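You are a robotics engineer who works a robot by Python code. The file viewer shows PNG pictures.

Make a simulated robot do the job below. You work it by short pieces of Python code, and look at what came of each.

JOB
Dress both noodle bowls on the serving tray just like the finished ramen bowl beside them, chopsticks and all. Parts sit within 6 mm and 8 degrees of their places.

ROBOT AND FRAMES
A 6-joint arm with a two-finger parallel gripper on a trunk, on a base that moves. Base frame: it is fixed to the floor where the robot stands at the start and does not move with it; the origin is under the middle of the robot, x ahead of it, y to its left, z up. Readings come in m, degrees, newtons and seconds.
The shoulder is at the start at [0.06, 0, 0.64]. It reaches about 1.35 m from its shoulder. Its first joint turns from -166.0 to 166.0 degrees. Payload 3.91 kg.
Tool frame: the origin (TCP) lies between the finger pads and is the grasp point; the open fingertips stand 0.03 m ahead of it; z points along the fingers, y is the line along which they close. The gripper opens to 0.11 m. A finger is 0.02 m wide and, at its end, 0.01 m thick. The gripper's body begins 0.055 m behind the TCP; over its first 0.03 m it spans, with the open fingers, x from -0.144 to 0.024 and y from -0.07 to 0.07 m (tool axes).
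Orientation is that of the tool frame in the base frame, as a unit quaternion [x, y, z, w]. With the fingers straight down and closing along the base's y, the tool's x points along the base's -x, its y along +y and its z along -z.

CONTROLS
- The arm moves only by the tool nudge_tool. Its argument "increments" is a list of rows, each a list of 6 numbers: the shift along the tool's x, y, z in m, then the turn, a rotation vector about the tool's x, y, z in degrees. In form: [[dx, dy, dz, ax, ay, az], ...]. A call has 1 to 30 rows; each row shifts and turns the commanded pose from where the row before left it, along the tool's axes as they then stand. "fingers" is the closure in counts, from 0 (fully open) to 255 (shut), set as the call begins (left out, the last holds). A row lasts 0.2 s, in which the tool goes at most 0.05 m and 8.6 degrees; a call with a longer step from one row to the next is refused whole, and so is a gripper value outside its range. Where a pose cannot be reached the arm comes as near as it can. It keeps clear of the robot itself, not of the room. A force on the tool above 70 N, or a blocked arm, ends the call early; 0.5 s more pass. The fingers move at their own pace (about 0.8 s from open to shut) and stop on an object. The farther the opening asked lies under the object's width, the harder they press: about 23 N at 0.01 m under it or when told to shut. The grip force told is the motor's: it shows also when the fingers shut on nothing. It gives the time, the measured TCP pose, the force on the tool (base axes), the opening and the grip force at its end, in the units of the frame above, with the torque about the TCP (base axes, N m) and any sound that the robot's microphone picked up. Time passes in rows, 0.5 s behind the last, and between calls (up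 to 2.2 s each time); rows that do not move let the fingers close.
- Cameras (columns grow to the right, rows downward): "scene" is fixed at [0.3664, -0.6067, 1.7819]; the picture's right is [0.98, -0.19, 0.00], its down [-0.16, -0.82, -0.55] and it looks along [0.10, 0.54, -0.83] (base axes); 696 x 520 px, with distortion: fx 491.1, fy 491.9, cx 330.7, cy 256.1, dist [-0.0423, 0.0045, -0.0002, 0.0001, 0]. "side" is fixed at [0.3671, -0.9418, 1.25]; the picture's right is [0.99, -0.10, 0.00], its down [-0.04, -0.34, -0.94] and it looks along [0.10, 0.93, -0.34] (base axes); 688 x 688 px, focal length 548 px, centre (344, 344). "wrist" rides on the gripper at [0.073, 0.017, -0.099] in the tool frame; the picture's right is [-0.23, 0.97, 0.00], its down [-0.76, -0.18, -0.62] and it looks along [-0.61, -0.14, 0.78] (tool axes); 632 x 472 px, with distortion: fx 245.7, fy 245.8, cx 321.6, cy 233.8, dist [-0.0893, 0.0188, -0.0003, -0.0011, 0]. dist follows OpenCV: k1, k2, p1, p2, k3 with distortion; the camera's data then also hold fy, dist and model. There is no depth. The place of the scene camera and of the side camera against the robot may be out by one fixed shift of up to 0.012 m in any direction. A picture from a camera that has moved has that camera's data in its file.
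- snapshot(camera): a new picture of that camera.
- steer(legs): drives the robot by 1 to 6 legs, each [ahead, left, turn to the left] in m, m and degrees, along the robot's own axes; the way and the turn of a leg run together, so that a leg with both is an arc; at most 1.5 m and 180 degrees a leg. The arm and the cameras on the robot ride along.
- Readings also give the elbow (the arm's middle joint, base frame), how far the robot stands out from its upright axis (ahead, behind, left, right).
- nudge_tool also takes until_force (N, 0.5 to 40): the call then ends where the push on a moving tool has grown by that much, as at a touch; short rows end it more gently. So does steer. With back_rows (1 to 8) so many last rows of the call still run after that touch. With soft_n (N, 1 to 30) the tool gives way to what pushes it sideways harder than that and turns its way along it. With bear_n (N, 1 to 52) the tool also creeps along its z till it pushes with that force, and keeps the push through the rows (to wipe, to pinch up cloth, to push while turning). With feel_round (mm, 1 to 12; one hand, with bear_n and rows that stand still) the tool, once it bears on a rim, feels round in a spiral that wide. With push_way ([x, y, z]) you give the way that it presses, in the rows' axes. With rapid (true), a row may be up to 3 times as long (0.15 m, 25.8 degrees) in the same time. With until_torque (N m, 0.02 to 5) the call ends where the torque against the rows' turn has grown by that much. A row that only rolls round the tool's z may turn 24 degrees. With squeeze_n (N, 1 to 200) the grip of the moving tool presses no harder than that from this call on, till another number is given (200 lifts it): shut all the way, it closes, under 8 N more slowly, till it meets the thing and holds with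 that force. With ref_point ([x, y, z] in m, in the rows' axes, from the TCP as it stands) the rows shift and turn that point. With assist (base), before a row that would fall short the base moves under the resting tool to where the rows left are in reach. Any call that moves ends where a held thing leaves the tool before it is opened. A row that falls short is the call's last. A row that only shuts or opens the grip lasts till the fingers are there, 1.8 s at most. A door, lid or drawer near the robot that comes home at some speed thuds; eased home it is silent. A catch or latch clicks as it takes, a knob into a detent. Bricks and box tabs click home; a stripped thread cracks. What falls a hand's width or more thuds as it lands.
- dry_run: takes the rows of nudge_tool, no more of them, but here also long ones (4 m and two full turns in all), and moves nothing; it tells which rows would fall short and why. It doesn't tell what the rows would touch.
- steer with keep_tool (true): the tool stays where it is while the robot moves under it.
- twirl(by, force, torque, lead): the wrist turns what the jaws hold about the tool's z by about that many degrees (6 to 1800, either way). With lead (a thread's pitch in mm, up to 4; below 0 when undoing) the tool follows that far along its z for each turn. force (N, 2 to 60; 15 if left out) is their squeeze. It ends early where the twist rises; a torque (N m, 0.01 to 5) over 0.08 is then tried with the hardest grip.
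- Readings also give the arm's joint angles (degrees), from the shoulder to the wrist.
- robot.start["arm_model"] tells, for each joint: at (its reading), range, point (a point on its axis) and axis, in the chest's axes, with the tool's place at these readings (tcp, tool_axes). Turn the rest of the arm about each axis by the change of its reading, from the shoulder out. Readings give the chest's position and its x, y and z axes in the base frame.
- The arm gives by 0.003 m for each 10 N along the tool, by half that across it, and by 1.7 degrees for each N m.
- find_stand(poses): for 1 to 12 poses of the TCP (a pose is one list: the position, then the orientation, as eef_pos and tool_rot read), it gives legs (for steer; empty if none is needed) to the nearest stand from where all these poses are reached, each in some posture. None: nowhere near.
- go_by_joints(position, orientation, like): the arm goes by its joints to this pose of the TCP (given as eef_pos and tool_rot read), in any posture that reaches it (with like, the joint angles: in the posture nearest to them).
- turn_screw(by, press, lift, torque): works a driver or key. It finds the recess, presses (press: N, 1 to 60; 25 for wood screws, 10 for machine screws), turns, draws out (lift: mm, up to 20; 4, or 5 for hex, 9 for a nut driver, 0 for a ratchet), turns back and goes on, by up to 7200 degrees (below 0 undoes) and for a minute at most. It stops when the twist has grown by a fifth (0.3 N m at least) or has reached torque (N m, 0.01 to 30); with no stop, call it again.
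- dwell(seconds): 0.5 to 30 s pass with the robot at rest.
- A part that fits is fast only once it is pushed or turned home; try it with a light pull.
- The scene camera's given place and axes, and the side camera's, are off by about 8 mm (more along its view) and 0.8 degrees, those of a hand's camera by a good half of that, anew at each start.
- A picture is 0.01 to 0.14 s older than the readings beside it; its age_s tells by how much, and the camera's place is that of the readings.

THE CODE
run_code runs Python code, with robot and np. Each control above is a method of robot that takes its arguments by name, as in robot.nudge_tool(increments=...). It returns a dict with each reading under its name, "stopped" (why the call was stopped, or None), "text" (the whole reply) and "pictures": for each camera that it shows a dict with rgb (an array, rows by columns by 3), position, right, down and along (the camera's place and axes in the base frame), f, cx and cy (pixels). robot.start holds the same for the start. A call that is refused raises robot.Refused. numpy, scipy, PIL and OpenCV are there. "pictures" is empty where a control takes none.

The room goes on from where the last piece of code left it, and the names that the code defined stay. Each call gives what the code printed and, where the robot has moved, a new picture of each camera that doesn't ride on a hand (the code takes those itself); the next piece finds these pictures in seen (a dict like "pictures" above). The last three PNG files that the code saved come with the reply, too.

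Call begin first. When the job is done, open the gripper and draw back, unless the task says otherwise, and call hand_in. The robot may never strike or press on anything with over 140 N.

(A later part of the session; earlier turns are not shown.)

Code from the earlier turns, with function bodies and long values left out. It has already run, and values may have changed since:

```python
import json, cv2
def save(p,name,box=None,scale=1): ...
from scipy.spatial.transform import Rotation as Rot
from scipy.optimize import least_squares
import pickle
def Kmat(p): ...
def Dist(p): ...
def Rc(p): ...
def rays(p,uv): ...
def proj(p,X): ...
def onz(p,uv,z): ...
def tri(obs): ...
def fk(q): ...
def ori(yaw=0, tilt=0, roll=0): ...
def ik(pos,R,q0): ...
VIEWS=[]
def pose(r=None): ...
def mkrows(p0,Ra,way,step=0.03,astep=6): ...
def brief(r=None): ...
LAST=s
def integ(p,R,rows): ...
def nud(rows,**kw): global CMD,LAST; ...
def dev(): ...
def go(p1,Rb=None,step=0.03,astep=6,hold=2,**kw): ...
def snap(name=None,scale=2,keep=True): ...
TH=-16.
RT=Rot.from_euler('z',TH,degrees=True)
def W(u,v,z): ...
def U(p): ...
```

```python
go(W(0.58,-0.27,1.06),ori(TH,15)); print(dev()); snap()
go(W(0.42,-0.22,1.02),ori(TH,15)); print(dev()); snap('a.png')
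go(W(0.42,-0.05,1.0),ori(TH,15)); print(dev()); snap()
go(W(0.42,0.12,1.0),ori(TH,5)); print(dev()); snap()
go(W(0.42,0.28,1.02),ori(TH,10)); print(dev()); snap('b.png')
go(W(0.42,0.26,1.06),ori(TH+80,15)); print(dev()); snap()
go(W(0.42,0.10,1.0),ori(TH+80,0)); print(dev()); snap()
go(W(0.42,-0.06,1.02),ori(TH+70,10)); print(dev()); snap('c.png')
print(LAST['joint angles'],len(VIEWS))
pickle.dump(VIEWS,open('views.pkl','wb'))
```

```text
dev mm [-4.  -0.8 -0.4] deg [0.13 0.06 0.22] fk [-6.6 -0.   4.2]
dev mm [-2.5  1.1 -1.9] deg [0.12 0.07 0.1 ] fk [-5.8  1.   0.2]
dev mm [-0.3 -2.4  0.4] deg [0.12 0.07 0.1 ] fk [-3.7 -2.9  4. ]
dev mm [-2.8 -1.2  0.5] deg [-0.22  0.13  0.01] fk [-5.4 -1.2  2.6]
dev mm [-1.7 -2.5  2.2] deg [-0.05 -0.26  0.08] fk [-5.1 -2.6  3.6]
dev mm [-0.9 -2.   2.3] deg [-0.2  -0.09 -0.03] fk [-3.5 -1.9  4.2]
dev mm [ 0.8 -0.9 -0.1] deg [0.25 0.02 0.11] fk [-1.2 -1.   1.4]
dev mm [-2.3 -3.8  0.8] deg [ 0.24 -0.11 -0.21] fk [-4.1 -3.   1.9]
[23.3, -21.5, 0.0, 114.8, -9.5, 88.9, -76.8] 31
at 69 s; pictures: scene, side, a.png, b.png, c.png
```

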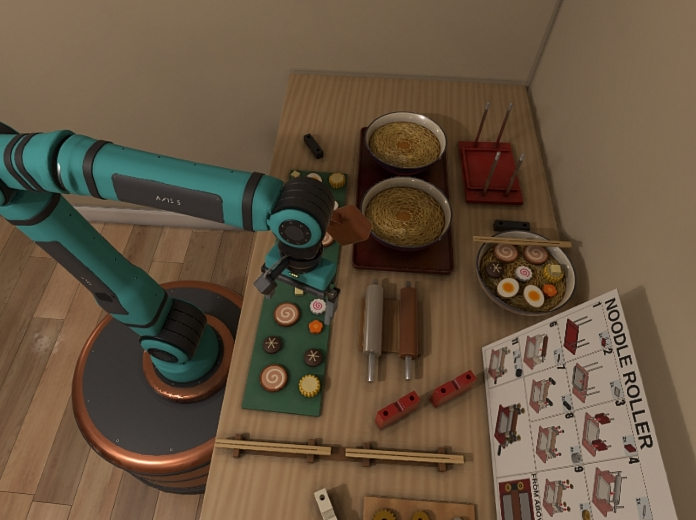

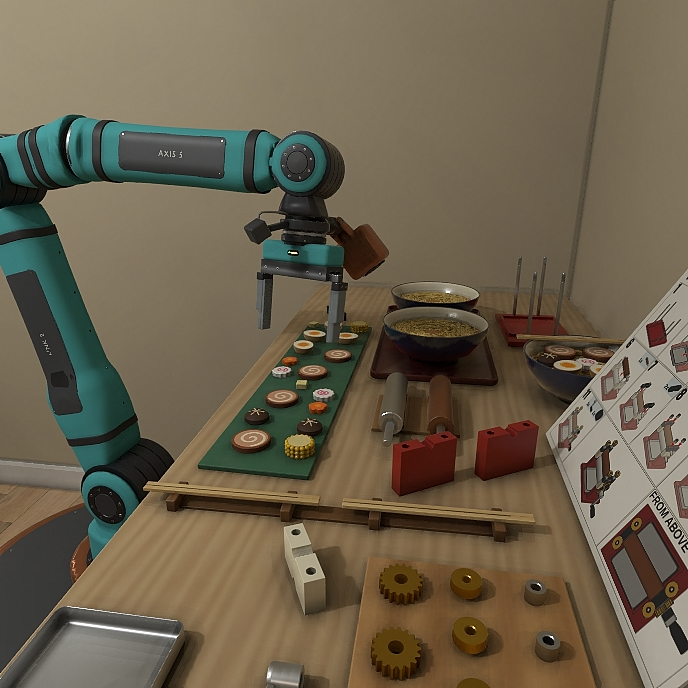

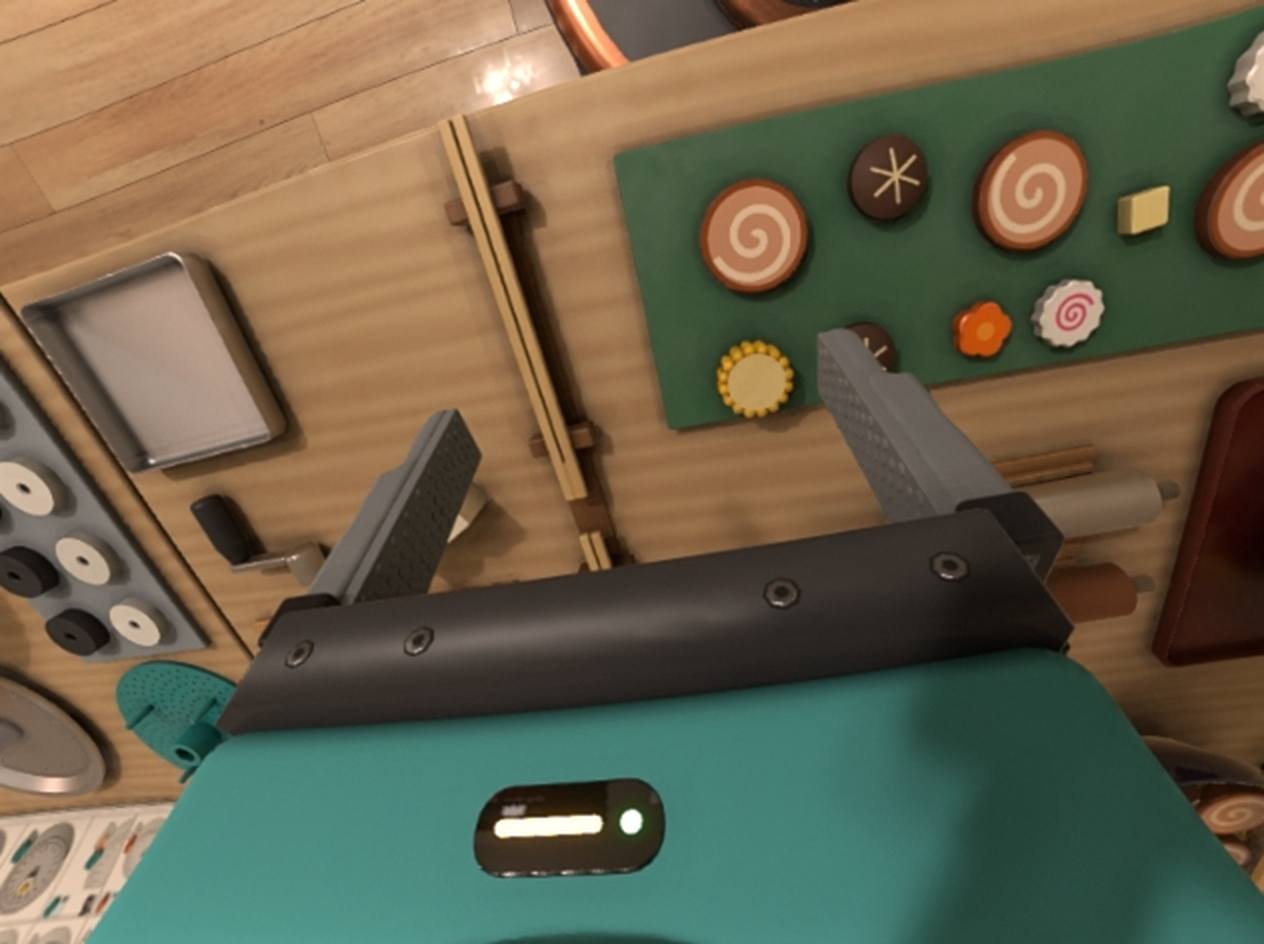

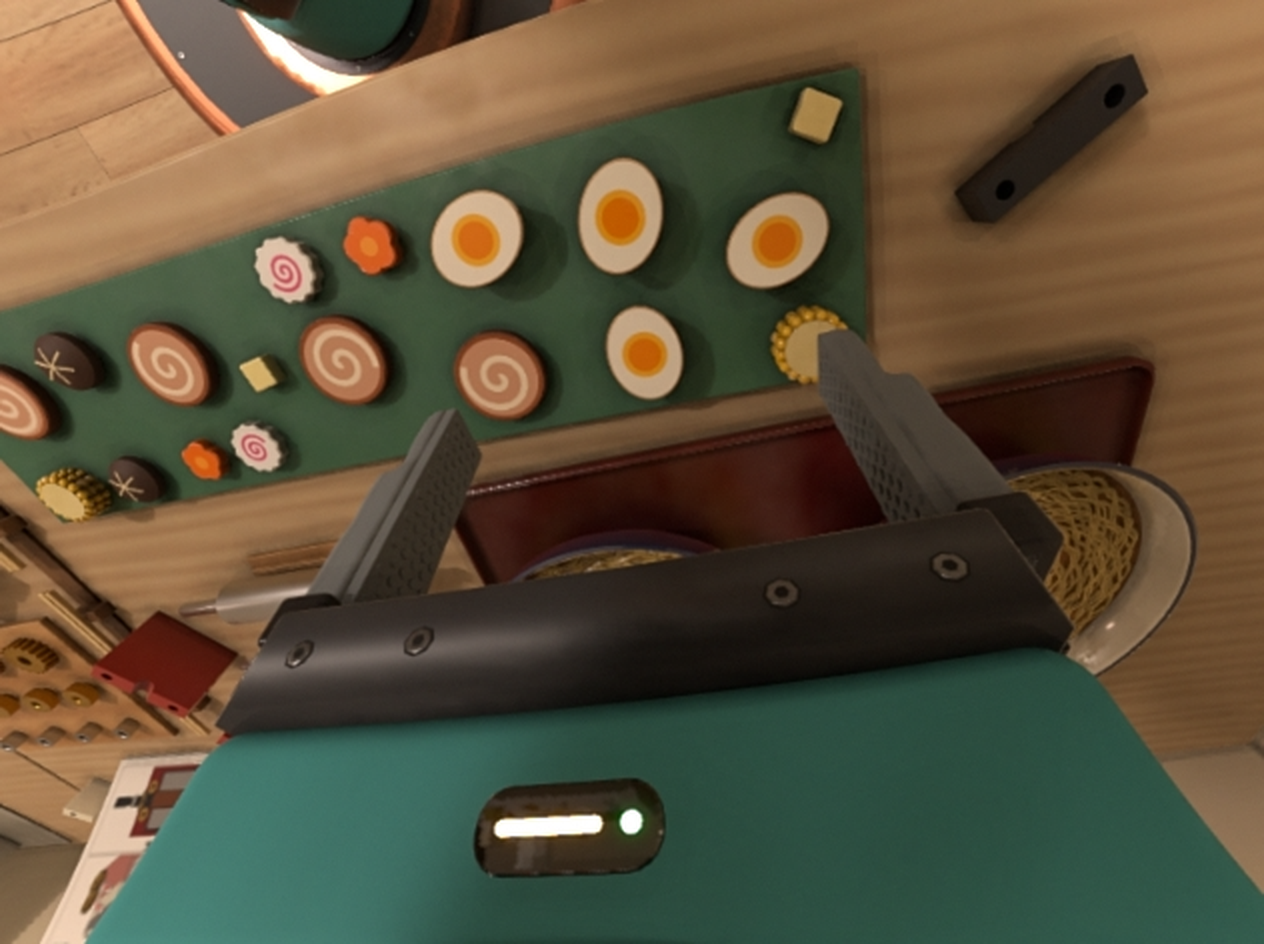

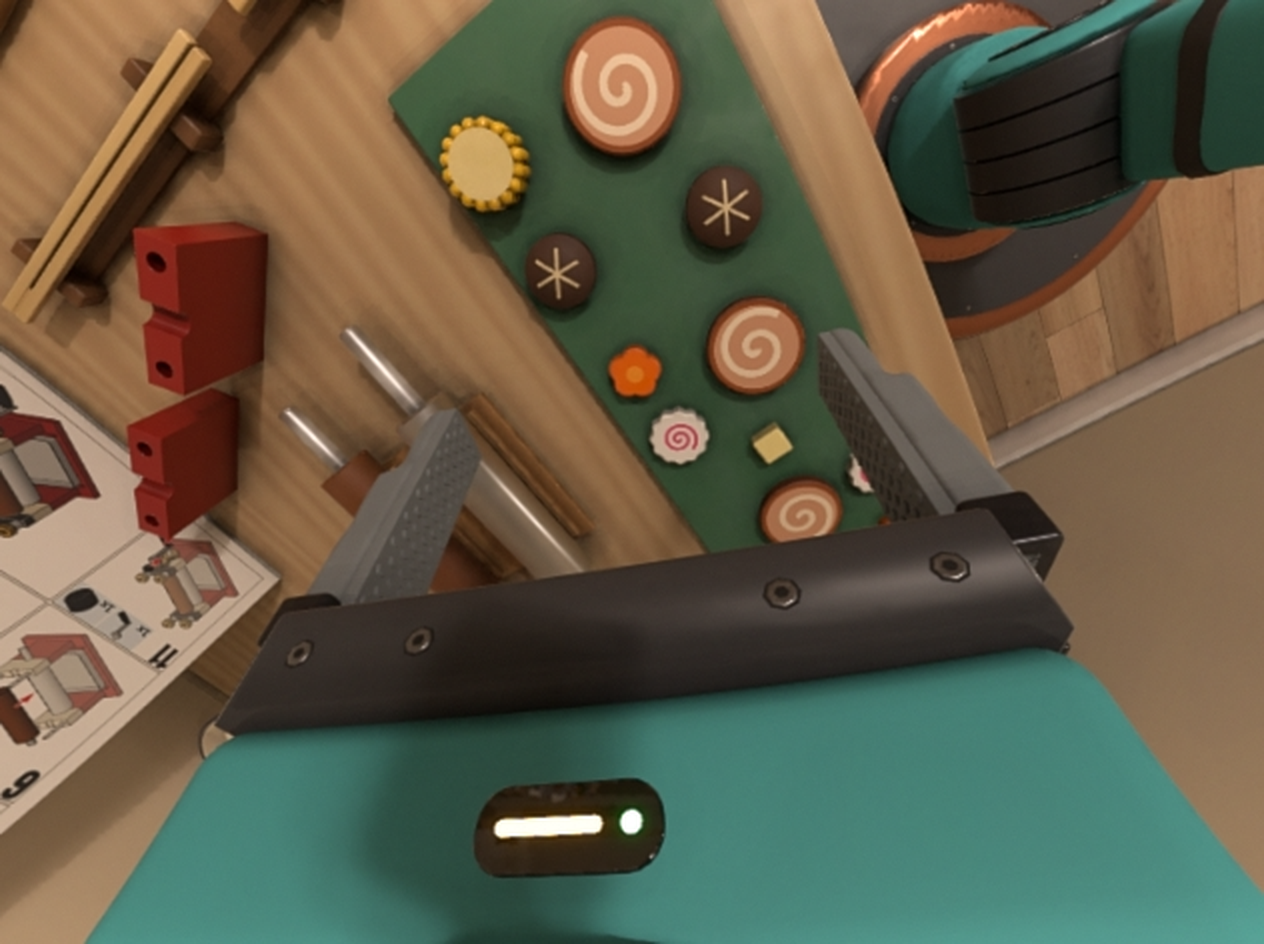

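```python
# nominal hand-eye
ts=[];Rs=[]
for v in VIEWS:
    R=Rot.from_quat(v['quat']); ts.append(R.inv().apply(v['position']-v['eef'])); Rs.append((R.inv()*Rot.from_matrix(Rc(v))).as_quat())
HE_t0=np.mean(ts,0); HE_R0=Rot.from_quat(Rs).mean(); print(HE_t0,np.std(ts,0))
HE=[HE_t0.copy(),HE_R0]
INTR={k:VIEWS[0][k] for k in ['f','fy','cx','cy','dist']}
def camof(p,R,he=None):
    he=he or HE
    M=(R*he[1]).as_matrix()
    return dict(INTR,position=p+R.apply(he[0]),right=M[:,0],down=M[:,1],along=M[:,2])
def cam(v):
    c=camof(*v.get('fit',v['cmd'])); c['rgb']=v['rgb']; return c
GM=np.full((472,632),255,np.uint8)
cv2.fillPoly(GM,[np.array([(80,944),(200,750),(205,725),(255,625),(275,590),(305,580),(370,470),(400,450),(430,400),(465,400),(492,450),(445,578),(880,512),(808,390),(808,328),(850,320),(890,362),(920,366),(1005,484),(1035,484),(1072,535),(1062,575),(1084,625),(1080,650),(1264,870),(1264,944)])//2],0)
def ortho(c,z,u0,u1,v0,v1,res=0.001,mask=None):
    # picture: columns = -v (left of robot is left), rows = -u (far is up)
    us=np.arange(u1,u0,-res); vs=np.arange(v1,v0,-res)
    UU,VV=np.meshgrid(us,vs,indexing='ij')
    X=RT.apply(np.c_[UU.ravel(),VV.ravel(),np.full(UU.size,z)])
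    cc=(X-c['position'])@Rc(c); ok=(cc[:,2]>0.02)&(np.hypot(cc[:,0],cc[:,1])<1.9*cc[:,2])
    uv=proj(c,X).astype(np.float32); uv[~ok]=-10
    mx=uv[:,0].reshape(UU.shape); my=uv[:,1].reshape(UU.shape)
    im=cv2.remap(c['rgb'],mx,my,cv2.INTER_CUBIC)
    m=cv2.remap(mask if mask is not None else np.full(c['rgb'].shape[:2],255,np.uint8),mx,my,cv2.INTER_NEAREST)
    return im,m,mx,my
sift=cv2.SIFT_create(contrastThreshold=0.025)
FE=[]
for v in VIEWS:
    c=cam(v); im,m,mx,my=ortho(c,0.885,0.27,1.02,-0.5,0.62,0.0008,GM)
    g=cv2.cvtColor(im,cv2.COLOR_RGB2GRAY); m=cv2.erode(m,np.ones((9,9),np.uint8))
    kp=sift.detect(g,m); seen_=set(); k2=[]
    for k in kp:
        key=(round(k.pt[0]),round(k.pt[1]))
        if key in seen_ or k.size>16: continue
        seen_.add(key); k.angle=0; k2.append(k)
    kp,de=sift.compute(g,k2)
    pt=np.array([k.pt for k in kp],np.float32)
    uv=np.c_[cv2.remap(mx,pt[:,:1],pt[:,1:],cv2.INTER_LINEAR),cv2.remap(my,pt[:,:1],pt[:,1:],cv2.INTER_LINEAR)].astype(float)
    de=np.sqrt(de/de.sum(1,keepdims=True))
    FE.append((pt*0.0008,uv,de,np.array([k.size for k in kp])))
print([len(f[0]) for f in FE])
PAIRS=[]
CS=[cam(v) for v in VIEWS]; RY=[rays(c,f[1]) for c,f in zip(CS,FE)]
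for i in range(len(VIEWS)):
    for j in range(i):
        a,b=FE[i],FE[j]
        D=np.linalg.norm(a[0][:,None]-b[0][None],axis=2)
        S=np.sqrt(np.maximum(2-2*a[2]@b[2].T,0)); S[D>0.05]=9
        m=S.argmin(1); ss=np.partition(S,1,axis=1); back=S.argmin(0)
        for k in np.where((ss[:,0]<0.45)&(ss[:,0]<0.7*ss[:,1])&(back[m]==np.arange(len(m))))[0]:
            n=np.cross(RY[i][k],RY[j][m[k]]); 
            if np.linalg.norm(n)<1e-3: continue
            e=abs((CS[i]['position']-CS[j]['position'])@n/np.linalg.norm(n))
            if e<0.012: PAIRS.append((i,k,j,m[k]))
print(len(PAIRS))
```

```text
[ 0.0727  0.017  -0.0987] [0.0011 0.0014 0.001 ]
code11:23: RuntimeWarning: overflow encountered in cast
  uv=proj(c,X).astype(np.float32); uv[~ok]=-10
[455, 773, 2416, 1251, 764, 2377, 1163, 1230, 1584, 1266, 1437, 1509, 1738, 1498, 1218, 2191, 1466, 1626, 1126, 300, 326, 274, 771, 456, 344, 672, 667, 571, 905, 368, 513]
26394
at 69 s; pictures: none, as the robot has not moved
```

```python
import scipy.sparse as sp, scipy.sparse.linalg as spl
par={}
def find(x):
    while par.setdefault(x,x)!=x:
        par[x]=par[par[x]]; x=par[x]
    return x
for i,k,j,l in PAIRS: par[find((i,k))]=find((j,l))
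tr={}
for x in list(par): tr.setdefault(find(x),[]).append(x)
TR=[]
for t in tr.values():
    if len(t)<3 or len({a for a,_ in t})<len(t): continue
    A=np.zeros((3,3));b=np.zeros(3)
    for i,k in t:
        d=RY[i][k];M=np.eye(3)-np.outer(d,d);A+=M;b+=M@CS[i]['position']
    if np.linalg.eigvalsh(A)[0]<0.02: continue
    X=np.linalg.solve(A,b)
    if not 0.82<X[2]<1.15: continue
    e=max(np.linalg.norm(proj(CS[i],X)[0]-FE[i][1][k]) for i,k in t)
    if e<10: TR.append((X,t))
print(len(TR),np.bincount([i for _,t in TR for i,_ in t]))
oi=np.array([i for _,t in TR for i,_ in t]); op=np.array([n for n,(_,t) in enumerate(TR) for _ in t]); ouv=np.array([FE[i][1][k] for _,t in TR for i,k in t])
XP=np.array([x for x,_ in TR]); NV=len(VIEWS)
CP=np.array([v['cmd'][0] for v in VIEWS]); CR=Rot.from_quat([v['cmd'][1].as_quat() for v in VIEWS])
def projc(c,intr=np.zeros(4)):
    x=c[:,0]/c[:,2]; y=c[:,1]/c[:,2]
    k1,k2,p1,p2,k3=VIEWS[0]['dist']; k1=k1+intr[3]; r2=x*x+y*y
    f=1+k1*r2+k2*r2*r2
    xd=x*f+2*p1*x*y+p2*(r2+2*x*x); yd=y*f+p1*(r2+2*y*y)+2*p2*x*y
    return np.c_[(245.7+intr[0])*xd+321.6+intr[1],(245.8+intr[0])*yd+233.8+intr[2]]
def resid(g,dv,X):
    R=Rot.from_rotvec(dv[:,3:])*CR; Rcam=(R*HE_R0*Rot.from_rotvec(g[3:6])).as_matrix()
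    pc=CP+dv[:,:3]+R.apply(HE_t0+g[:3])
    c=np.einsum('nij,ni->nj',Rcam[oi],X[op]-pc[oi])
    return projc(c,g[6:10])-ouv
def BA(sig_t=0.0007,sig_r=0.1,sig_i=(0.01,0.01,0.01,1e-5),it=12):
    g=np.zeros(10);dv=np.zeros((NV,6));X=XP.copy();N=len(oi)
    pw=1/np.r_[[0.006]*3,[0.02]*3,sig_i,np.tile([sig_t]*3+[np.radians(sig_r)]*3,NV)]
    for k in range(it):
        r=resid(g,dv,X); e=np.linalg.norm(r,axis=1); c=max(0.5,4*0.6**k)
        w=np.sqrt(1/(1+(e/c)**2))/0.5
        rows=[];cols=[];vals=[];ri=np.arange(2*N).reshape(N,2);h=1e-6
        def add(J,col): rows.append(ri.ravel()); cols.append(np.repeat(col,2)); vals.append((J*w[:,None]).ravel())
        for a in range(10):
            d=np.zeros(10);d[a]=h; add((resid(g+d,dv,X)-r)/h,np.full(N,a))
        for a in range(6):
            d=np.zeros(6);d[a]=h; add((resid(g,dv+d,X)-r)/h,10+oi*6+a)
        for a in range(3):
            d=np.zeros(3);d[a]=h; add((resid(g,dv,X+d)-r)/h,10+6*NV+op*3+a)
        J=sp.csr_matrix((np.concatenate(vals),(np.concatenate(rows),np.concatenate(cols))))
        P=np.r_[pw**2,np.full(X.size,1.)]; x=np.r_[g,dv.ravel(),np.zeros(X.size)]
        H=(J.T@J+sp.diags(P)).tocsc(); b=-(J.T@(r*w[:,None]).ravel())-P*x
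        n=10+6*NV
        Hpp=H[n:,n:].tobsr((3,3)); Hi=sp.bsr_matrix((np.linalg.inv(Hpp.data),Hpp.indices,Hpp.indptr))
        B=H[:n,n:]; S=(H[:n,:n]-B@Hi@B.T).toarray()
        dc=np.linalg.solve(S,b[:n]-B@(Hi@b[n:])); dp=Hi@(b[n:]-B.T@dc)
        g+=dc[:10];dv+=dc[10:].reshape(NV,6);X+=dp.reshape(-1,3)
    e=np.linalg.norm(resid(g,dv,X),axis=1)
    print('median px',np.median(e),'HE mm',g[:3]*1e3,'deg',np.degrees(g[3:6]),'intr',g[6:]); print('sd',np.sqrt(np.diag(np.linalg.inv(S)))[:10]*np.r_[[1e3]*3,[57.3]*3,1,1,1,1])
    return g,dv,X,e
g,dv,X,e=BA()
print(np.c_[dv[:,:3]*1e3,np.degrees(dv[:,3:])].round(2))
g2,dv2,X2,e2=BA(sig_i=(3,3,3,0.01))
```

```text
2580 [ 155  254 1034  452  185  993  636  645  802  535  765  790  839  662  434  859  539  792  434   93  100   64   90   75  108  194  187  165  309   73  108]
median px 0.24066396670503976 HE mm [ 3.0424  2.7851 -1.8128] deg [-0.3384  0.2856 -0.111 ] intr [ 0.0011 -0.0024 -0.0022 -0.    ]
sd [0.3151 0.1746 1.3942 0.029  0.0279 0.0339 0.01   0.01   0.01   0.    ]
[[ 2.02 -0.22 -0.43 -0.17 -0.07  0.09]
 [-1.06 -2.55 -0.79  0.09  0.02 -0.19]
 [-1.8   0.17 -0.81 -0.01 -0.07 -0.11]
 [ 0.41  2.04 -0.97  0.17 -0.09 -0.05]
 [-1.67  0.25 -1.97 -0.02  0.07 -0.02]
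 [-1.12  0.21  2.19  0.06 -0.03  0.31]
 [ 0.2   1.1   1.49  0.09  0.15 -0.01]
 [ 0.46  0.86  1.69  0.07  0.17 -0.1 ]
 [ 0.57  0.71 -0.12  0.04  0.14 -0.13]
 [ 0.39 -0.11  1.46 -0.1  -0.12 -0.01]
 [-0.19  0.12  0.76  0.16 -0.08 -0.02]
 [ 0.34  0.89 -1.71  0.14 -0.13 -0.03]
 [ 1.43  0.    0.28  0.02  0.11 -0.05]
 [-1.73  0.69 -0.41 -0.02  0.1  -0.04]
 [-0.45 -1.28  0.1  -0.06  0.1  -0.04]
 [ 0.81  1.3  -0.12 -0.03  0.11 -0.13]
 [ 0.24  0.26  0.74  0.03  0.03 -0.09]
 [ 1.33 -2.57  2.28 -0.04 -0.04 -0.01]
 [ 1.65 -0.8  -1.03 -0.03 -0.05  0.01]
 [-1.04 -0.25  0.18  0.04  0.08  0.01]
 [ 0.75  2.31 -0.1   0.03 -0.07  0.04]
 [ 0.72 -0.   -0.85  0.04  0.03  0.02]
 [-1.13 -1.61  0.05 -0.1   0.05  0.05]
 [-1.15 -0.15  0.23 -0.06  0.11  0.25]
 [-1.46  1.3  -1.96 -0.07  0.15  0.1 ]
 [ 0.67 -1.82  0.84 -0.07  0.19  0.08]
 [-1.3   0.43 -0.6  -0.28  0.13  0.05]
 [-0.12 -0.19  0.79 -0.07 -0.12  0.1 ]
 [ 0.87 -0.15  0.44 -0.05  0.01 -0.06]
 [ 1.74  0.34 -1.51  0.02 -0.04 -0.01]
 [-0.37 -1.29 -0.14  0.02  0.01 -0.12]]
median px 0.23861596255404643 HE mm [ 3.3305  2.4738 -0.9157] deg [-0.3188  0.2508 -0.1131] intr [ 0.0251 -0.4868 -0.4854 -0.0004]
sd [0.3792 0.2045 1.4347 0.0551 0.0295 0.0341 0.3182 0.1234 0.2648 0.0002]
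at 69 s; pictures: none, as the robot has not moved
```

```python
def projc(c,intr=np.zeros(4)):
    x=c[:,0]/c[:,2]; y=c[:,1]/c[:,2]
    k1,k2,p1,p2,k3=VIEWS[0]['dist']; k1=k1+intr[3]; r2=x*x+y*y
    f=1+k1*r2+k2*r2*r2
    xd=x*f+2*p1*x*y+p2*(r2+2*x*x); yd=y*f+p1*(r2+2*y*y)+2*p2*x*y
    return np.c_[(245.7+intr[0])*xd+321.1+intr[1],(245.8+intr[0])*yd+233.3+intr[2]]
INTR['cx']=321.1; INTR['cy']=233.3
print('camera given')
CR=Rot.from_quat([(Rot.from_matrix(Rc(v))*HE_R0.inv()).as_quat() for v in VIEWS]); CP=np.array([v['position'] for v in VIEWS])-CR.apply(HE_t0)
g,dv,X,e=BA(0.001,0.1); print(dv[:,:3].std(0)*1e3,np.degrees(dv[:,3:].std(0)))
print('eef readings')
CP=np.array([v['eef'] for v in VIEWS]); CR=Rot.from_quat([v['quat'] for v in VIEWS])
g,dv,X,e=BA(0.0006,0.1); print(dv[:,:3].std(0)*1e3,np.degrees(dv[:,3:].std(0)))
print(np.c_[dv[:,:3]*1e3,np.degrees(dv[:,3:])].round(2))
```

```text
camera given
median px 0.23699522708036555 HE mm [ 2.6333  2.0153 -2.1905] deg [-0.2666  0.3085 -0.1407] intr [ 0.      0.     -0.0001 -0.    ]
sd [0.4215 0.2311 1.8917 0.0294 0.0316 0.0428 0.01   0.01   0.01   0.    ]
[0.561  0.6388 0.6754] [0.0386 0.0483 0.0439]
eef readings
median px 0.23783659955351227 HE mm [ 3.5247  2.171  -3.3601] deg [-0.2641  0.3335 -0.1371] intr [ 0.0004  0.     -0.0004 -0.    ]
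sd [0.2777 0.156  1.2166 0.0286 0.0266 0.0311 0.01   0.01   0.01   0.    ]
[0.5146 0.5592 0.5691] [0.0533 0.0484 0.0613]
[[ 1.44  0.12 -1.11  0.01 -0.05 -0.02]
 [-0.64 -0.78  0.28  0.02  0.03 -0.03]
 [ 1.11  0.48  0.07 -0.02 -0.04  0.01]
 [-0.22  0.42 -0.48  0.04 -0.   -0.13]
 [ 0.52  0.05  0.61  0.02 -0.04  0.06]
 [-0.69 -0.73 -0.55  0.08 -0.07  0.06]
 [ 0.46  0.08 -0.16  0.01 -0.05  0.04]
 [-0.02 -0.67  0.58  0.02  0.12  0.  ]
 [ 0.15 -1.02  0.79 -0.02  0.11 -0.03]
 [-0.37 -0.25 -0.51 -0.06 -0.03  0.18]
 [ 0.07  0.87 -0.79  0.05  0.    0.01]
 [-0.72  0.69 -0.63  0.03 -0.   -0.07]
 [ 0.49  0.48  0.72 -0.04 -0.    0.06]
 [-0.82  0.4  -0.32 -0.09  0.02  0.03]
 [ 0.18 -0.59  1.21 -0.02  0.02  0.1 ]
 [ 0.02  0.3  -0.74 -0.06 -0.04 -0.05]
 [-0.31 -0.06  0.32  0.04 -0.   -0.01]
 [-0.57  0.18  0.51  0.07  0.06  0.02]
 [ 0.4  -0.14 -0.16  0.04  0.    0.01]
 [ 0.01 -0.97 -0.15 -0.05 -0.01  0.03]
 [ 0.01 -0.01  0.19  0.02  0.04  0.03]
 [ 0.24  0.94  0.3   0.07 -0.03  0.05]
 [ 0.09  0.57 -0.45  0.09 -0.03  0.02]
 [ 0.54 -0.35  0.27 -0.07 -0.08 -0.01]
 [-0.42 -0.81 -0.21 -0.1   0.05 -0.02]
 [-0.67 -0.82  1.3  -0.07  0.07 -0.04]
 [ 0.01  0.25  0.13 -0.01 -0.07 -0.02]
 [-0.47  0.57  0.03  0.   -0.02 -0.04]
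 [ 0.15  0.28 -0.26  0.1   0.05 -0.12]
 [-0.15 -0.12 -0.45 -0.02  0.04 -0.11]
 [ 0.17  0.62 -0.33  0.06 -0.05  0.01]]
at 69 s; pictures: none, as the robot has not moved
```

```python
def meanpose(v):
    Ra=Rot.from_matrix(Rc(v))*HE_R0.inv(); pa=v['position']-Ra.apply(HE_t0)
    return (pa+v['eef'])/2, Rot.from_quat([Ra.as_quat(),v['quat']]).mean()
CP=np.array([meanpose(v)[0] for v in VIEWS]); CR=Rot.from_quat([meanpose(v)[1].as_quat() for v in VIEWS])
g,dv,X,e=BA(0.0005,0.06); print(dv[:,:3].std(0)*1e3,np.degrees(dv[:,3:].std(0)))
HE=[HE_t0+g[:3],HE_R0*Rot.from_rotvec(g[3:6])]
for i,v in enumerate(VIEWS): v['fit']=(CP[i]+dv[i,:3],Rot.from_rotvec(dv[i,3:])*CR[i])
XBA=X.copy()
import warnings; warnings.filterwarnings('ignore')
GME=cv2.erode(GM,np.ones((5,5),np.uint8))
def mosaic(z,u0,u1,v0,v1,res,vs,maxang=40):
    ims=[]
    for v in vs:
        c=cam(v); im,m,mx,my=ortho(c,z,u0,u1,v0,v1,res,GME)
        us=np.arange(u1,u0,-res); vv=np.arange(v1,v0,-res); UU,VV=np.meshgrid(us,vv,indexing='ij'); pc=U(c['position'])
        ang=np.degrees(np.arctan2(np.hypot(UU-pc[0],VV-pc[1]),pc[2]-z))
        a=im.astype(np.float32); a[(m==0)|(ang>maxang)]=np.nan; ims.append(a)
    return np.nan_to_num(np.nanmedian(ims,0)).astype(np.uint8)
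def grid(im,u1,v1,res,st=0.02):
    im=im.copy(); H,Wd=im.shape[:2]
    for u in np.arange(np.floor(u1/st)*st,u1-H*res,-st):
        y=int(round((u1-u)/res)); cv2.line(im,(0,y),(8,y),(0,255,255),1); cv2.putText(im,f'{u:.2f}',(10,y+4),0,0.35,(0,255,255),1)
    for v in np.arange(np.floor(v1/st)*st,v1-Wd*res,-st):
        x=int(round((v1-v)/res)); cv2.line(im,(x,0),(x,8),(0,255,255),1); cv2.putText(im,f'{v:.2f}',(x-14,20),0,0.35,(0,255,255),1)
    return im
save(grid(mosaic(0.868,0.30,0.52,-0.24,0.38,0.0004,VIEWS),0.52,0.38,0.0004),'a.png')
save(grid(mosaic(0.91,0.74,1.01,-0.04,0.21,0.00025,VIEWS),1.01,0.21,0.00025),'b.png')
XU=U(XBA)
for n,cu,cv_ in [('b1',0.62,0.215),('b2',0.62,0.44),('s',0.874,0.089)]:
    d=np.hypot(XU[:,0]-cu,XU[:,1]-cv_); print(n,[np.percentile(XU[(d>a)&(d<a+0.02),2],[10,50,90]) for a in (0,0.02,0.04,0.06)])
```

```text
median px 0.23779674652437768 HE mm [ 3.0984  2.1097 -2.8356] deg [-0.2658  0.3178 -0.135 ] intr [ 0.0002  0.     -0.     -0.    ]
sd [0.2319 0.131  1.016  0.0222 0.0197 0.0237 0.01   0.01   0.01   0.    ]
[0.3984 0.429  0.3948] [0.026  0.0318 0.0384]
b1 [array([0.9087, 0.9095, 0.9102]), array([0.9091, 0.9098, 0.9107]), array([0.909 , 0.9097, 0.9105]), array([0.9091, 0.9098, 0.9107])]
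b2 [array([0.909 , 0.9098, 0.9106]), array([0.9089, 0.91  , 0.911 ]), array([0.9084, 0.9096, 0.9108]), array([0.9086, 0.9097, 0.9111])]
s [array([0.9047, 0.9142, 0.9155]), array([0.904 , 0.9052, 0.9134]), array([0.9048, 0.9106, 0.9231]), array([0.9051, 0.9123, 0.9226])]
at 69 s; pictures: a.png, b.png
```

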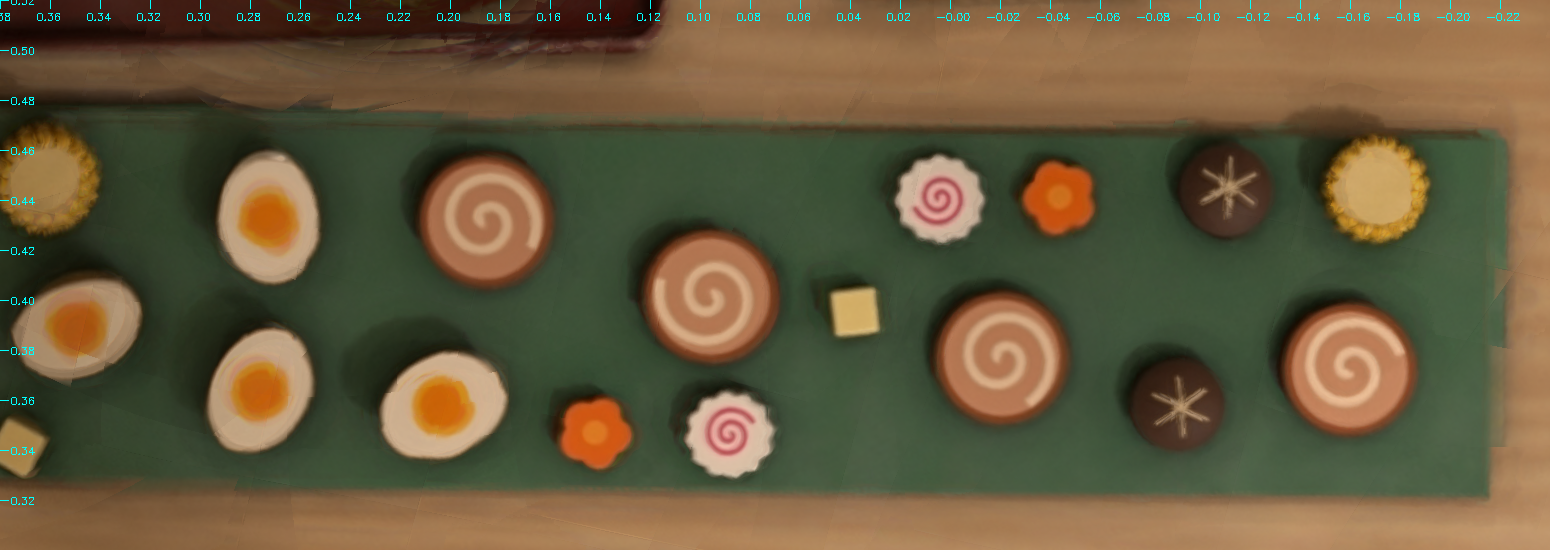

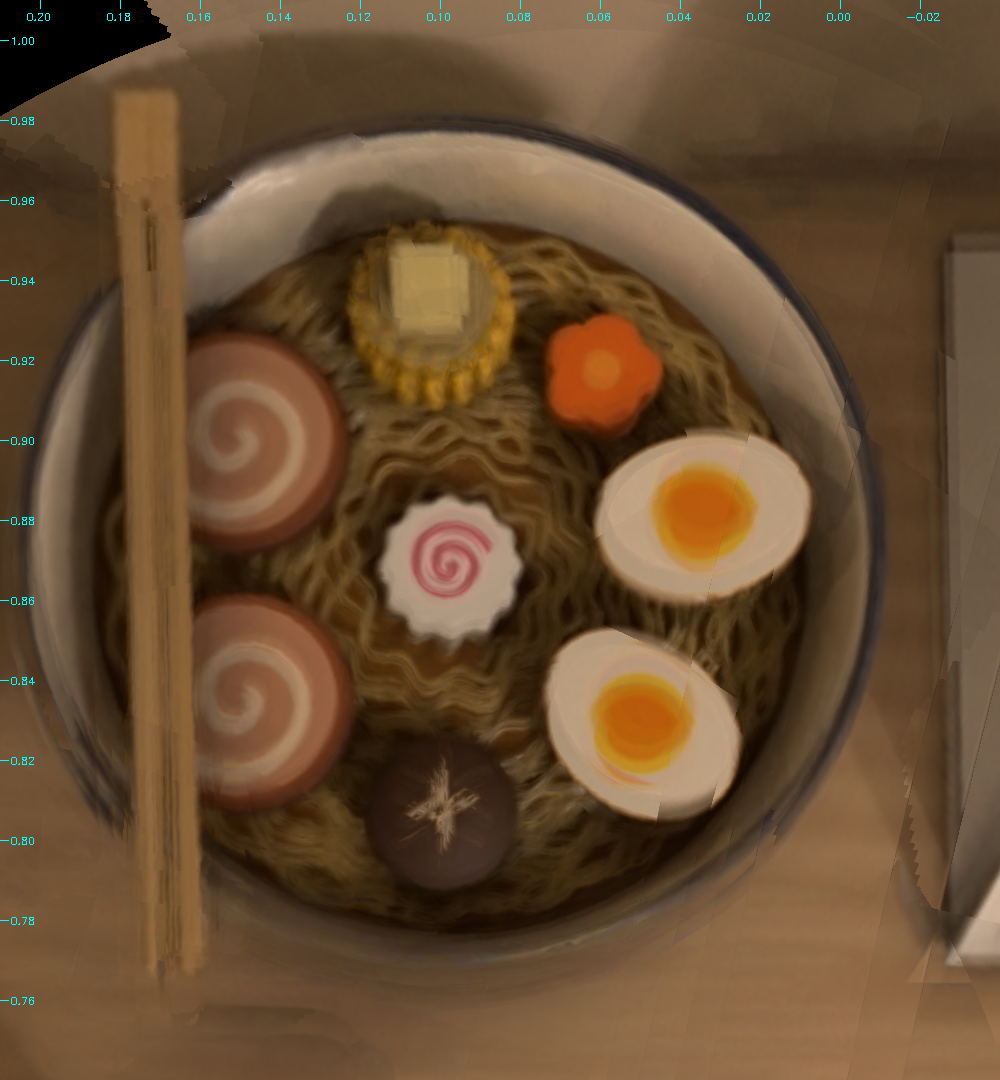

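```python
def patch(c,z,cu,cv_,r,res,mask=GME,gray=False):
    n=int(round(r/res)); a=np.arange(-n,n+1)*res
    UU,VV=np.meshgrid(cu-a,cv_-a,indexing='ij')
    X=RT.apply(np.c_[UU.ravel(),VV.ravel(),np.full(UU.size,z)])
    cc=(X-c['position'])@Rc(c); ok=(cc[:,2]>0.02)&(np.hypot(cc[:,0],cc[:,1])<1.9*cc[:,2])
    uv=proj(c,X); uv[~ok]=-10; uv=np.clip(uv,-100,2000).astype(np.float32)
    mx=uv[:,0].reshape(UU.shape); my=uv[:,1].reshape(UU.shape)
    return cv2.remap(c['rgb'],mx,my,cv2.INTER_CUBIC).astype(np.float32),cv2.remap(mask,mx,my,cv2.INTER_NEAREST)>0
def disk(n,r):
    a=np.arange(n)-(n-1)/2; return np.hypot(a[:,None],a[None])<=r
def goodviews(cu,cv_,z,r,vs,maxang=45,maxd=0.36):
    out=[]
    for v in vs:
        c=cam(v); pc=U(c['position']); d=pc-[cu,cv_,z]
        if np.degrees(np.arctan2(np.hypot(*d[:2]),d[2]))>maxang or np.linalg.norm(d)>maxd: continue
        im,m=patch(c,z,cu,cv_,r,r/8)
        if m[disk(17,8)].all(): out.append(c)
    return out
def sweep(cu,cv_,r,z0,z1,vs):
    cs=goodviews(cu,cv_,(z0+z1)/2,r+0.004,vs); zs=np.arange(z0,z1,0.0005); sc=[]
    for z in zs:
        F=[]
        for c in cs:
            im,m=patch(c,z,cu,cv_,r,0.0007); a=im[disk(len(im),r/0.0007)]; a=(a-a.mean(0)).ravel(); F.append(a/np.linalg.norm(a))
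        F=np.array(F); S=F@F.T; sc.append(S[np.triu_indices(len(F),1)].mean())
    return zs[np.argmax(sc)],max(sc),len(cs)
IT={'corn0':(0.448,0.362),'corn1':(0.444,-0.170),'egg0':(0.389,0.349),'egg1':(0.433,0.273),'egg2':(0.364,0.276),'egg3':(0.358,0.203),
'pork0':(0.432,0.185),'pork1':(0.402,0.096),'pork2':(0.377,-0.020),'pork3':(0.372,-0.160),'car0':(0.347,0.142),'car1':(0.441,-0.044),
'nar0':(0.347,0.088),'nar1':(0.441,0.004),'mush0':(0.358,-0.091),'mush1':(0.445,-0.111),'but0':(0.341,0.372),'but1':(0.3955,0.038),
'S_corn':(0.928,0.102),'S_but':(0.930,0.102),'S_car':(0.917,0.059),'S_eggA':(0.878,0.036),'S_eggB':(0.828,0.052),'S_mush':(0.806,0.099),'S_porkA':(0.899,0.146),'S_porkB':(0.835,0.146),'S_nar':(0.868,0.097)}
kind=lambda n: next(k for k in ['corn','egg','pork','car','nar','mush','but'] if k in n)
RS={'corn':0.018,'egg':0.017,'pork':0.018,'car':0.014,'nar':0.015,'mush':0.014,'but':0.012}
ZT={}
for n,(cu,cv_) in IT.items():
    z0,z1=(0.905,0.945) if n[0]=='S' else (0.858,0.89)
    ZT[n]=sweep(cu,cv_,RS[kind(n)],z0,z1,VIEWS); print(n,np.round(ZT[n],4))
```

```text
corn0 [0.875 0.84  3.   ]
corn1 [0.8755 0.9088 5.    ]
egg0 [0.876  0.9845 3.    ]
egg1 [0.876  0.9939 6.    ]
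egg2 [0.876  0.9948 4.    ]
egg3 [0.8755 0.9927 4.    ]
pork0 [0.867  0.9769 5.    ]
pork1 [0.8665 0.9833 5.    ]
pork2 [0.867  0.9817 7.    ]
pork3 [0.867  0.9794 5.    ]
car0 [0.866  0.9155 6.    ]
car1 [0.866  0.9187 7.    ]
nar0 [0.8665 0.9673 5.    ]
nar1 [0.867 0.961 5.   ]
mush0 [0.8735 0.9491 6.    ]
mush1 [0.8735 0.9601 4.    ]
but0 [0.858   nan 1.   ]
but1 [0.867  0.9754 6.    ]
S_corn [0.9305 0.9225 4.    ]
S_but [0.9325 0.9773 4.    ]
S_car [0.9155 0.9768 5.    ]
S_eggA [0.924  0.9934 5.    ]
S_eggB [0.9245 0.9954 8.    ]
S_mush [ 0.9215  0.9356 10.    ]
S_porkA [0.915  0.9624 6.    ]
S_porkB [ 0.9155  0.87   11.    ]
S_nar [0.915  0.9597 8.    ]
at 69 s; pictures: none, as the robot has not moved
```

```python
ZH={'corn':0.8753,'egg':0.8759,'pork':0.8669,'car':0.8662,'nar':0.8668,'mush':0.8735,'but':0.867}
ZZ={n:ZH[kind(n)]+(0.0484 if n[0]=='S' else 0) for n in IT}; ZZ['S_but']=0.9328
def top(n,cu,cv_,z,vs,r=0.033,res=0.00025,k=3):
    cs=goodviews(cu,cv_,z,RS[kind(n)],vs,50,0.45)
    def score(c):
        d=U(c['position'])-[cu,cv_,z]; return np.linalg.norm(d)*(1+2*np.hypot(*d[:2])/d[2])
    cs=sorted(cs,key=score)[:k]
    return np.mean([patch(c,z,cu,cv_,r,res)[0] for c in cs],0)
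def sheet(ims,names,ncol,name,scale=1):
    t=[]
    for im,n in zip(ims,names):
        im=np.clip(im*1.25,0,255).astype(np.uint8).copy(); h=len(im)//2
        cv2.drawMarker(im,(h,h),(0,255,255),cv2.MARKER_CROSS,8,1); cv2.putText(im,n,(4,14),0,0.5,(255,255,255),1); t.append(im)
    while len(t)%ncol: t.append(t[0]*0)
    save(np.vstack([np.hstack(t[i:i+ncol]) for i in range(0,len(t),ncol)]),name,None,scale)
TP={n:top(n,*IT[n],ZZ[n],VIEWS) for n in IT}
ns=list(IT); sheet([TP[n] for n in ns[:18]],ns[:18],6,'a.png'); sheet([TP[n] for n in ns[18:]],ns[18:],5,'b.png')
```

```text
at 69 s; pictures: a.png, b.png
```

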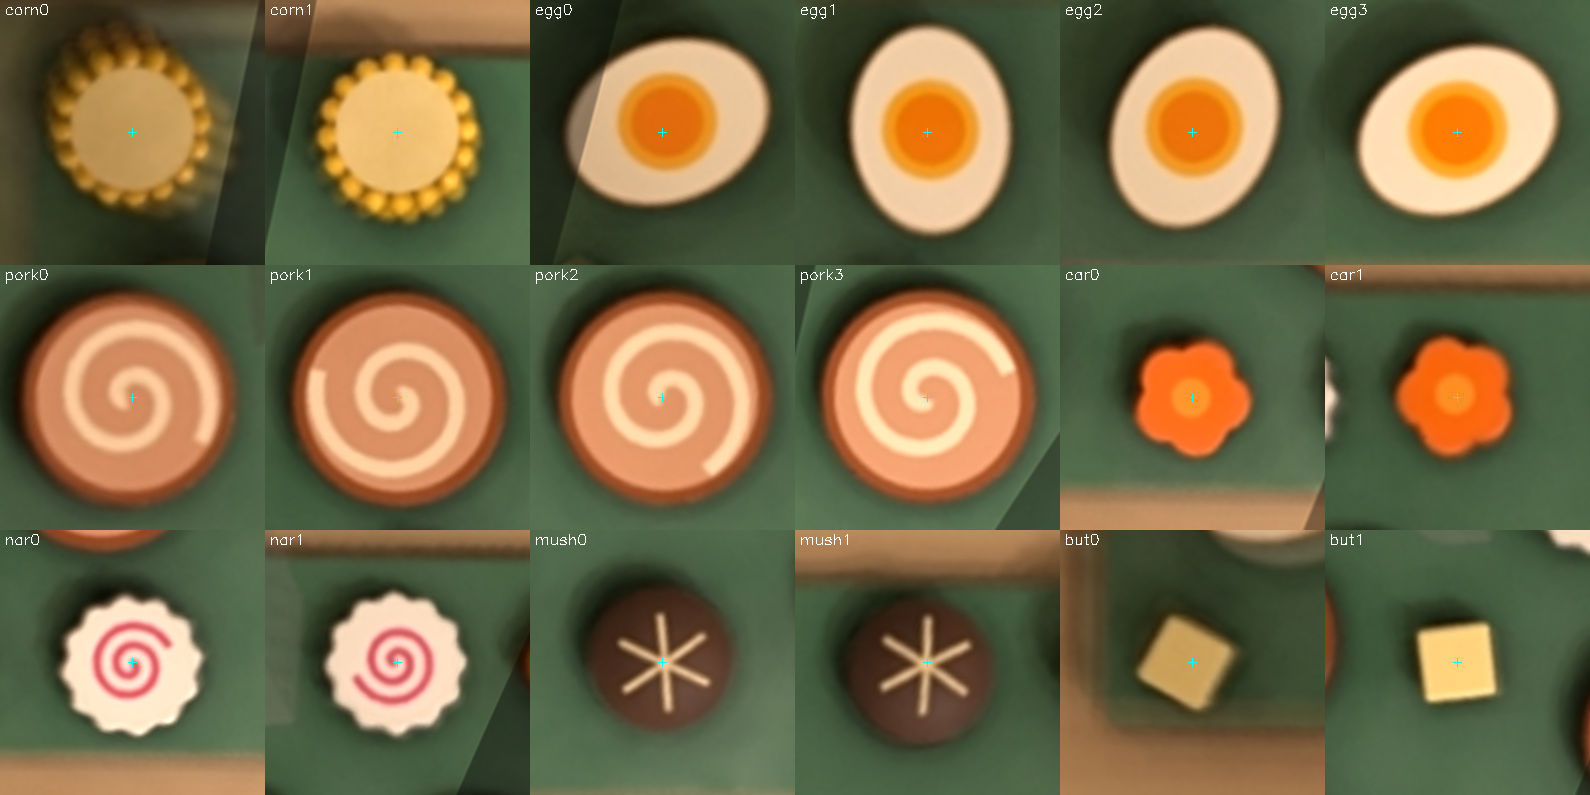

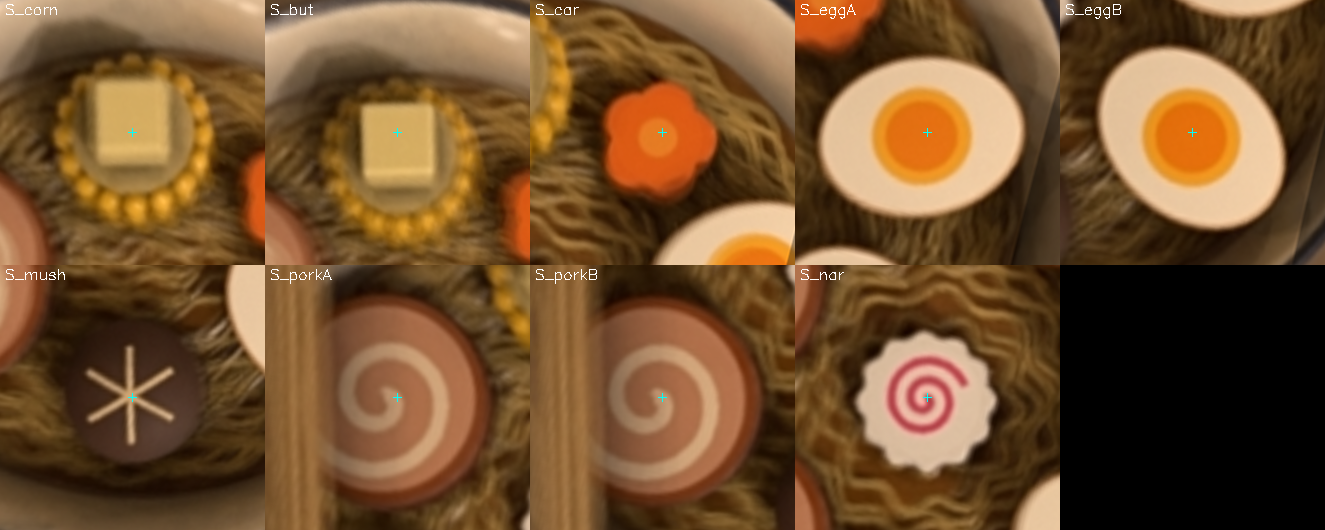

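```python
from scipy.optimize import minimize
from scipy.ndimage import map_coordinates, gaussian_filter
RES=0.00025
def cen(im,m):
    n,l,st,ce=cv2.connectedComponentsWithStats(m.astype(np.uint8)); h=len(im)//2
    k=1+np.argmax([st[i,4]/(1+np.hypot(*(ce[i]-h))/20) for i in range(1,n)])
    c=max(cv2.findContours((l==k).astype(np.uint8),cv2.RETR_EXTERNAL,cv2.CHAIN_APPROX_NONE)[0],key=len)
    return cv2.fitEllipse(c),cv2.minAreaRect(c)
TE={}
for k,n,f in [('egg','egg1',lambda a:a[...,0]>130),('pork','pork2',lambda a:(a[...,0]>150)&(a[...,2]>55)),('car','car1',lambda a:a[...,0]>130),('nar','nar1',lambda a:a[...,0]>130),('mush','mush0',lambda a:a[...,0]>95),('but','but1',lambda a:a[...,0]>130),('corn','corn1',lambda a:(a[...,0]>150)&(a[...,2]>68))]:
    el,re=cen(TP[n],f(TP[n])); print(k,np.round(el[0],1),np.round(np.array(el[1])*.25,1),round(el[2],1),np.round(np.array(re[1])*.25,1),round(re[2],1))
    a={'egg':el[2] if el[2]<90 else el[2]-180,'but':(re[2]+45)%90-45}.get(k,0)
    M=cv2.getRotationMatrix2D(el[0],a,1); M[:,2]+=132-np.array(el[0])
    TE[k]=cv2.warpAffine(TP[n],M,(265,265),borderMode=cv2.BORDER_REPLICATE)
sheet(list(TE.values()),list(TE),4,'a.png')
def samp(c,Xu):
    uv=proj(c,RT.apply(Xu)); 
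    ok=(uv[:,0]>1)&(uv[:,0]<c['rgb'].shape[1]-2)&(uv[:,1]>1)&(uv[:,1]<c['rgb'].shape[0]-2)
    uv=np.clip(uv,-5,2000)
    val=np.stack([map_coordinates(c['rgb'][...,i].astype(np.float32),uv.T[::-1],order=1) for i in range(3)],1)
    if c['rgb'].shape[0]==472: ok&=map_coordinates(c.get('mask',GME),uv.T[::-1],order=0)>0
    return val,ok
def rimfit(x0,vs,maxd=0.33):
    x=np.array(x0,float)
    for it,wd in enumerate([0.007,0.004,0.003]):
        obs=[]
        for v in vs:
            c=cam(v); pc=U(c['position'])
            if np.linalg.norm(pc-x[:3])>maxd: continue
            an=np.radians(np.arange(0,360,4)); rr=np.arange(-wd,wd,0.0002)+x[3]
            P=np.stack([x[0]+np.cos(an)[:,None]*rr,x[1]+np.sin(an)[:,None]*rr,np.full((len(an),len(rr)),x[2])],2)
            val,ok=samp(c,P.reshape(-1,3)); val=val.reshape(len(an),-1,3); ok=ok.reshape(len(an),-1).all(1)
            gI=gaussian_filter(val[...,0],(0,2),order=(0,1),mode='nearest')
            for a in np.where(ok)[0]:
                j=gI[a].argmin(); d=P[a,j]-pc; rad=np.array([np.cos(an[a]),np.sin(an[a])])
                if d[:2]@rad/-d[2]<-0.2 or gI[a,j]>-3 or j<2 or j>len(rr)-3: continue
                obs.append(np.r_[pc,d])
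        obs=np.array(obs)
        def f(x):
            t=(x[2]-obs[:,2])/obs[:,5]; q=obs[:,:2]+obs[:,3:5]*t[:,None]
            return (np.hypot(q[:,0]-x[0],q[:,1]-x[1])-x[3])*1e3
        o=least_squares(f,x,loss='cauchy',f_scale=0.3,x_scale=1e-3); x=o.x
    return x,len(obs),np.median(abs(o.fun))
BW={}
for n,x0 in [('S',(0.868,0.097,0.928,0.096)),('1',(0.616,0.218,0.933,0.096)),('2',(0.616,0.442,0.933,0.096))]:
    x,no,md=rimfit(x0,VIEWS); x,no,md=rimfit(x,VIEWS); BW[n]=x; print(n,x,no,md)
```

```text
egg [135.4 129.8] [38.9 50.9] 176.1 [50.8 39. ] 90.0
pork [134.2 132.1] [46.4 46.4] 127.4 [46.5 46.5] 3.2
car [130.8 131.1] [27.3 28. ] 159.8 [27.9 28.6] 31.6
nar [130.7 133.5] [33.3 33.8] 4.9 [33.8 34. ] 43.7
mush [134.6 133.1] [20.2 20.6] 74.4 [25.3 22.2] 24.9
but [131.9 132.5] [20.4 20.5] 3.1 [18.  17.9] 83.4
corn [132.2 129.8] [30.2 30.9] 60.9 [30.8 30.5] 5.7
S [0.8675 0.0977 0.9268 0.099 ] 367 0.010143887282487718
1 [0.6162 0.2285 0.9316 0.0991] 522 0.1975379379174566
2 [0.61   0.4468 0.924  0.0901] 190 1.3049563463631009
at 69 s; pictures: a.png
```

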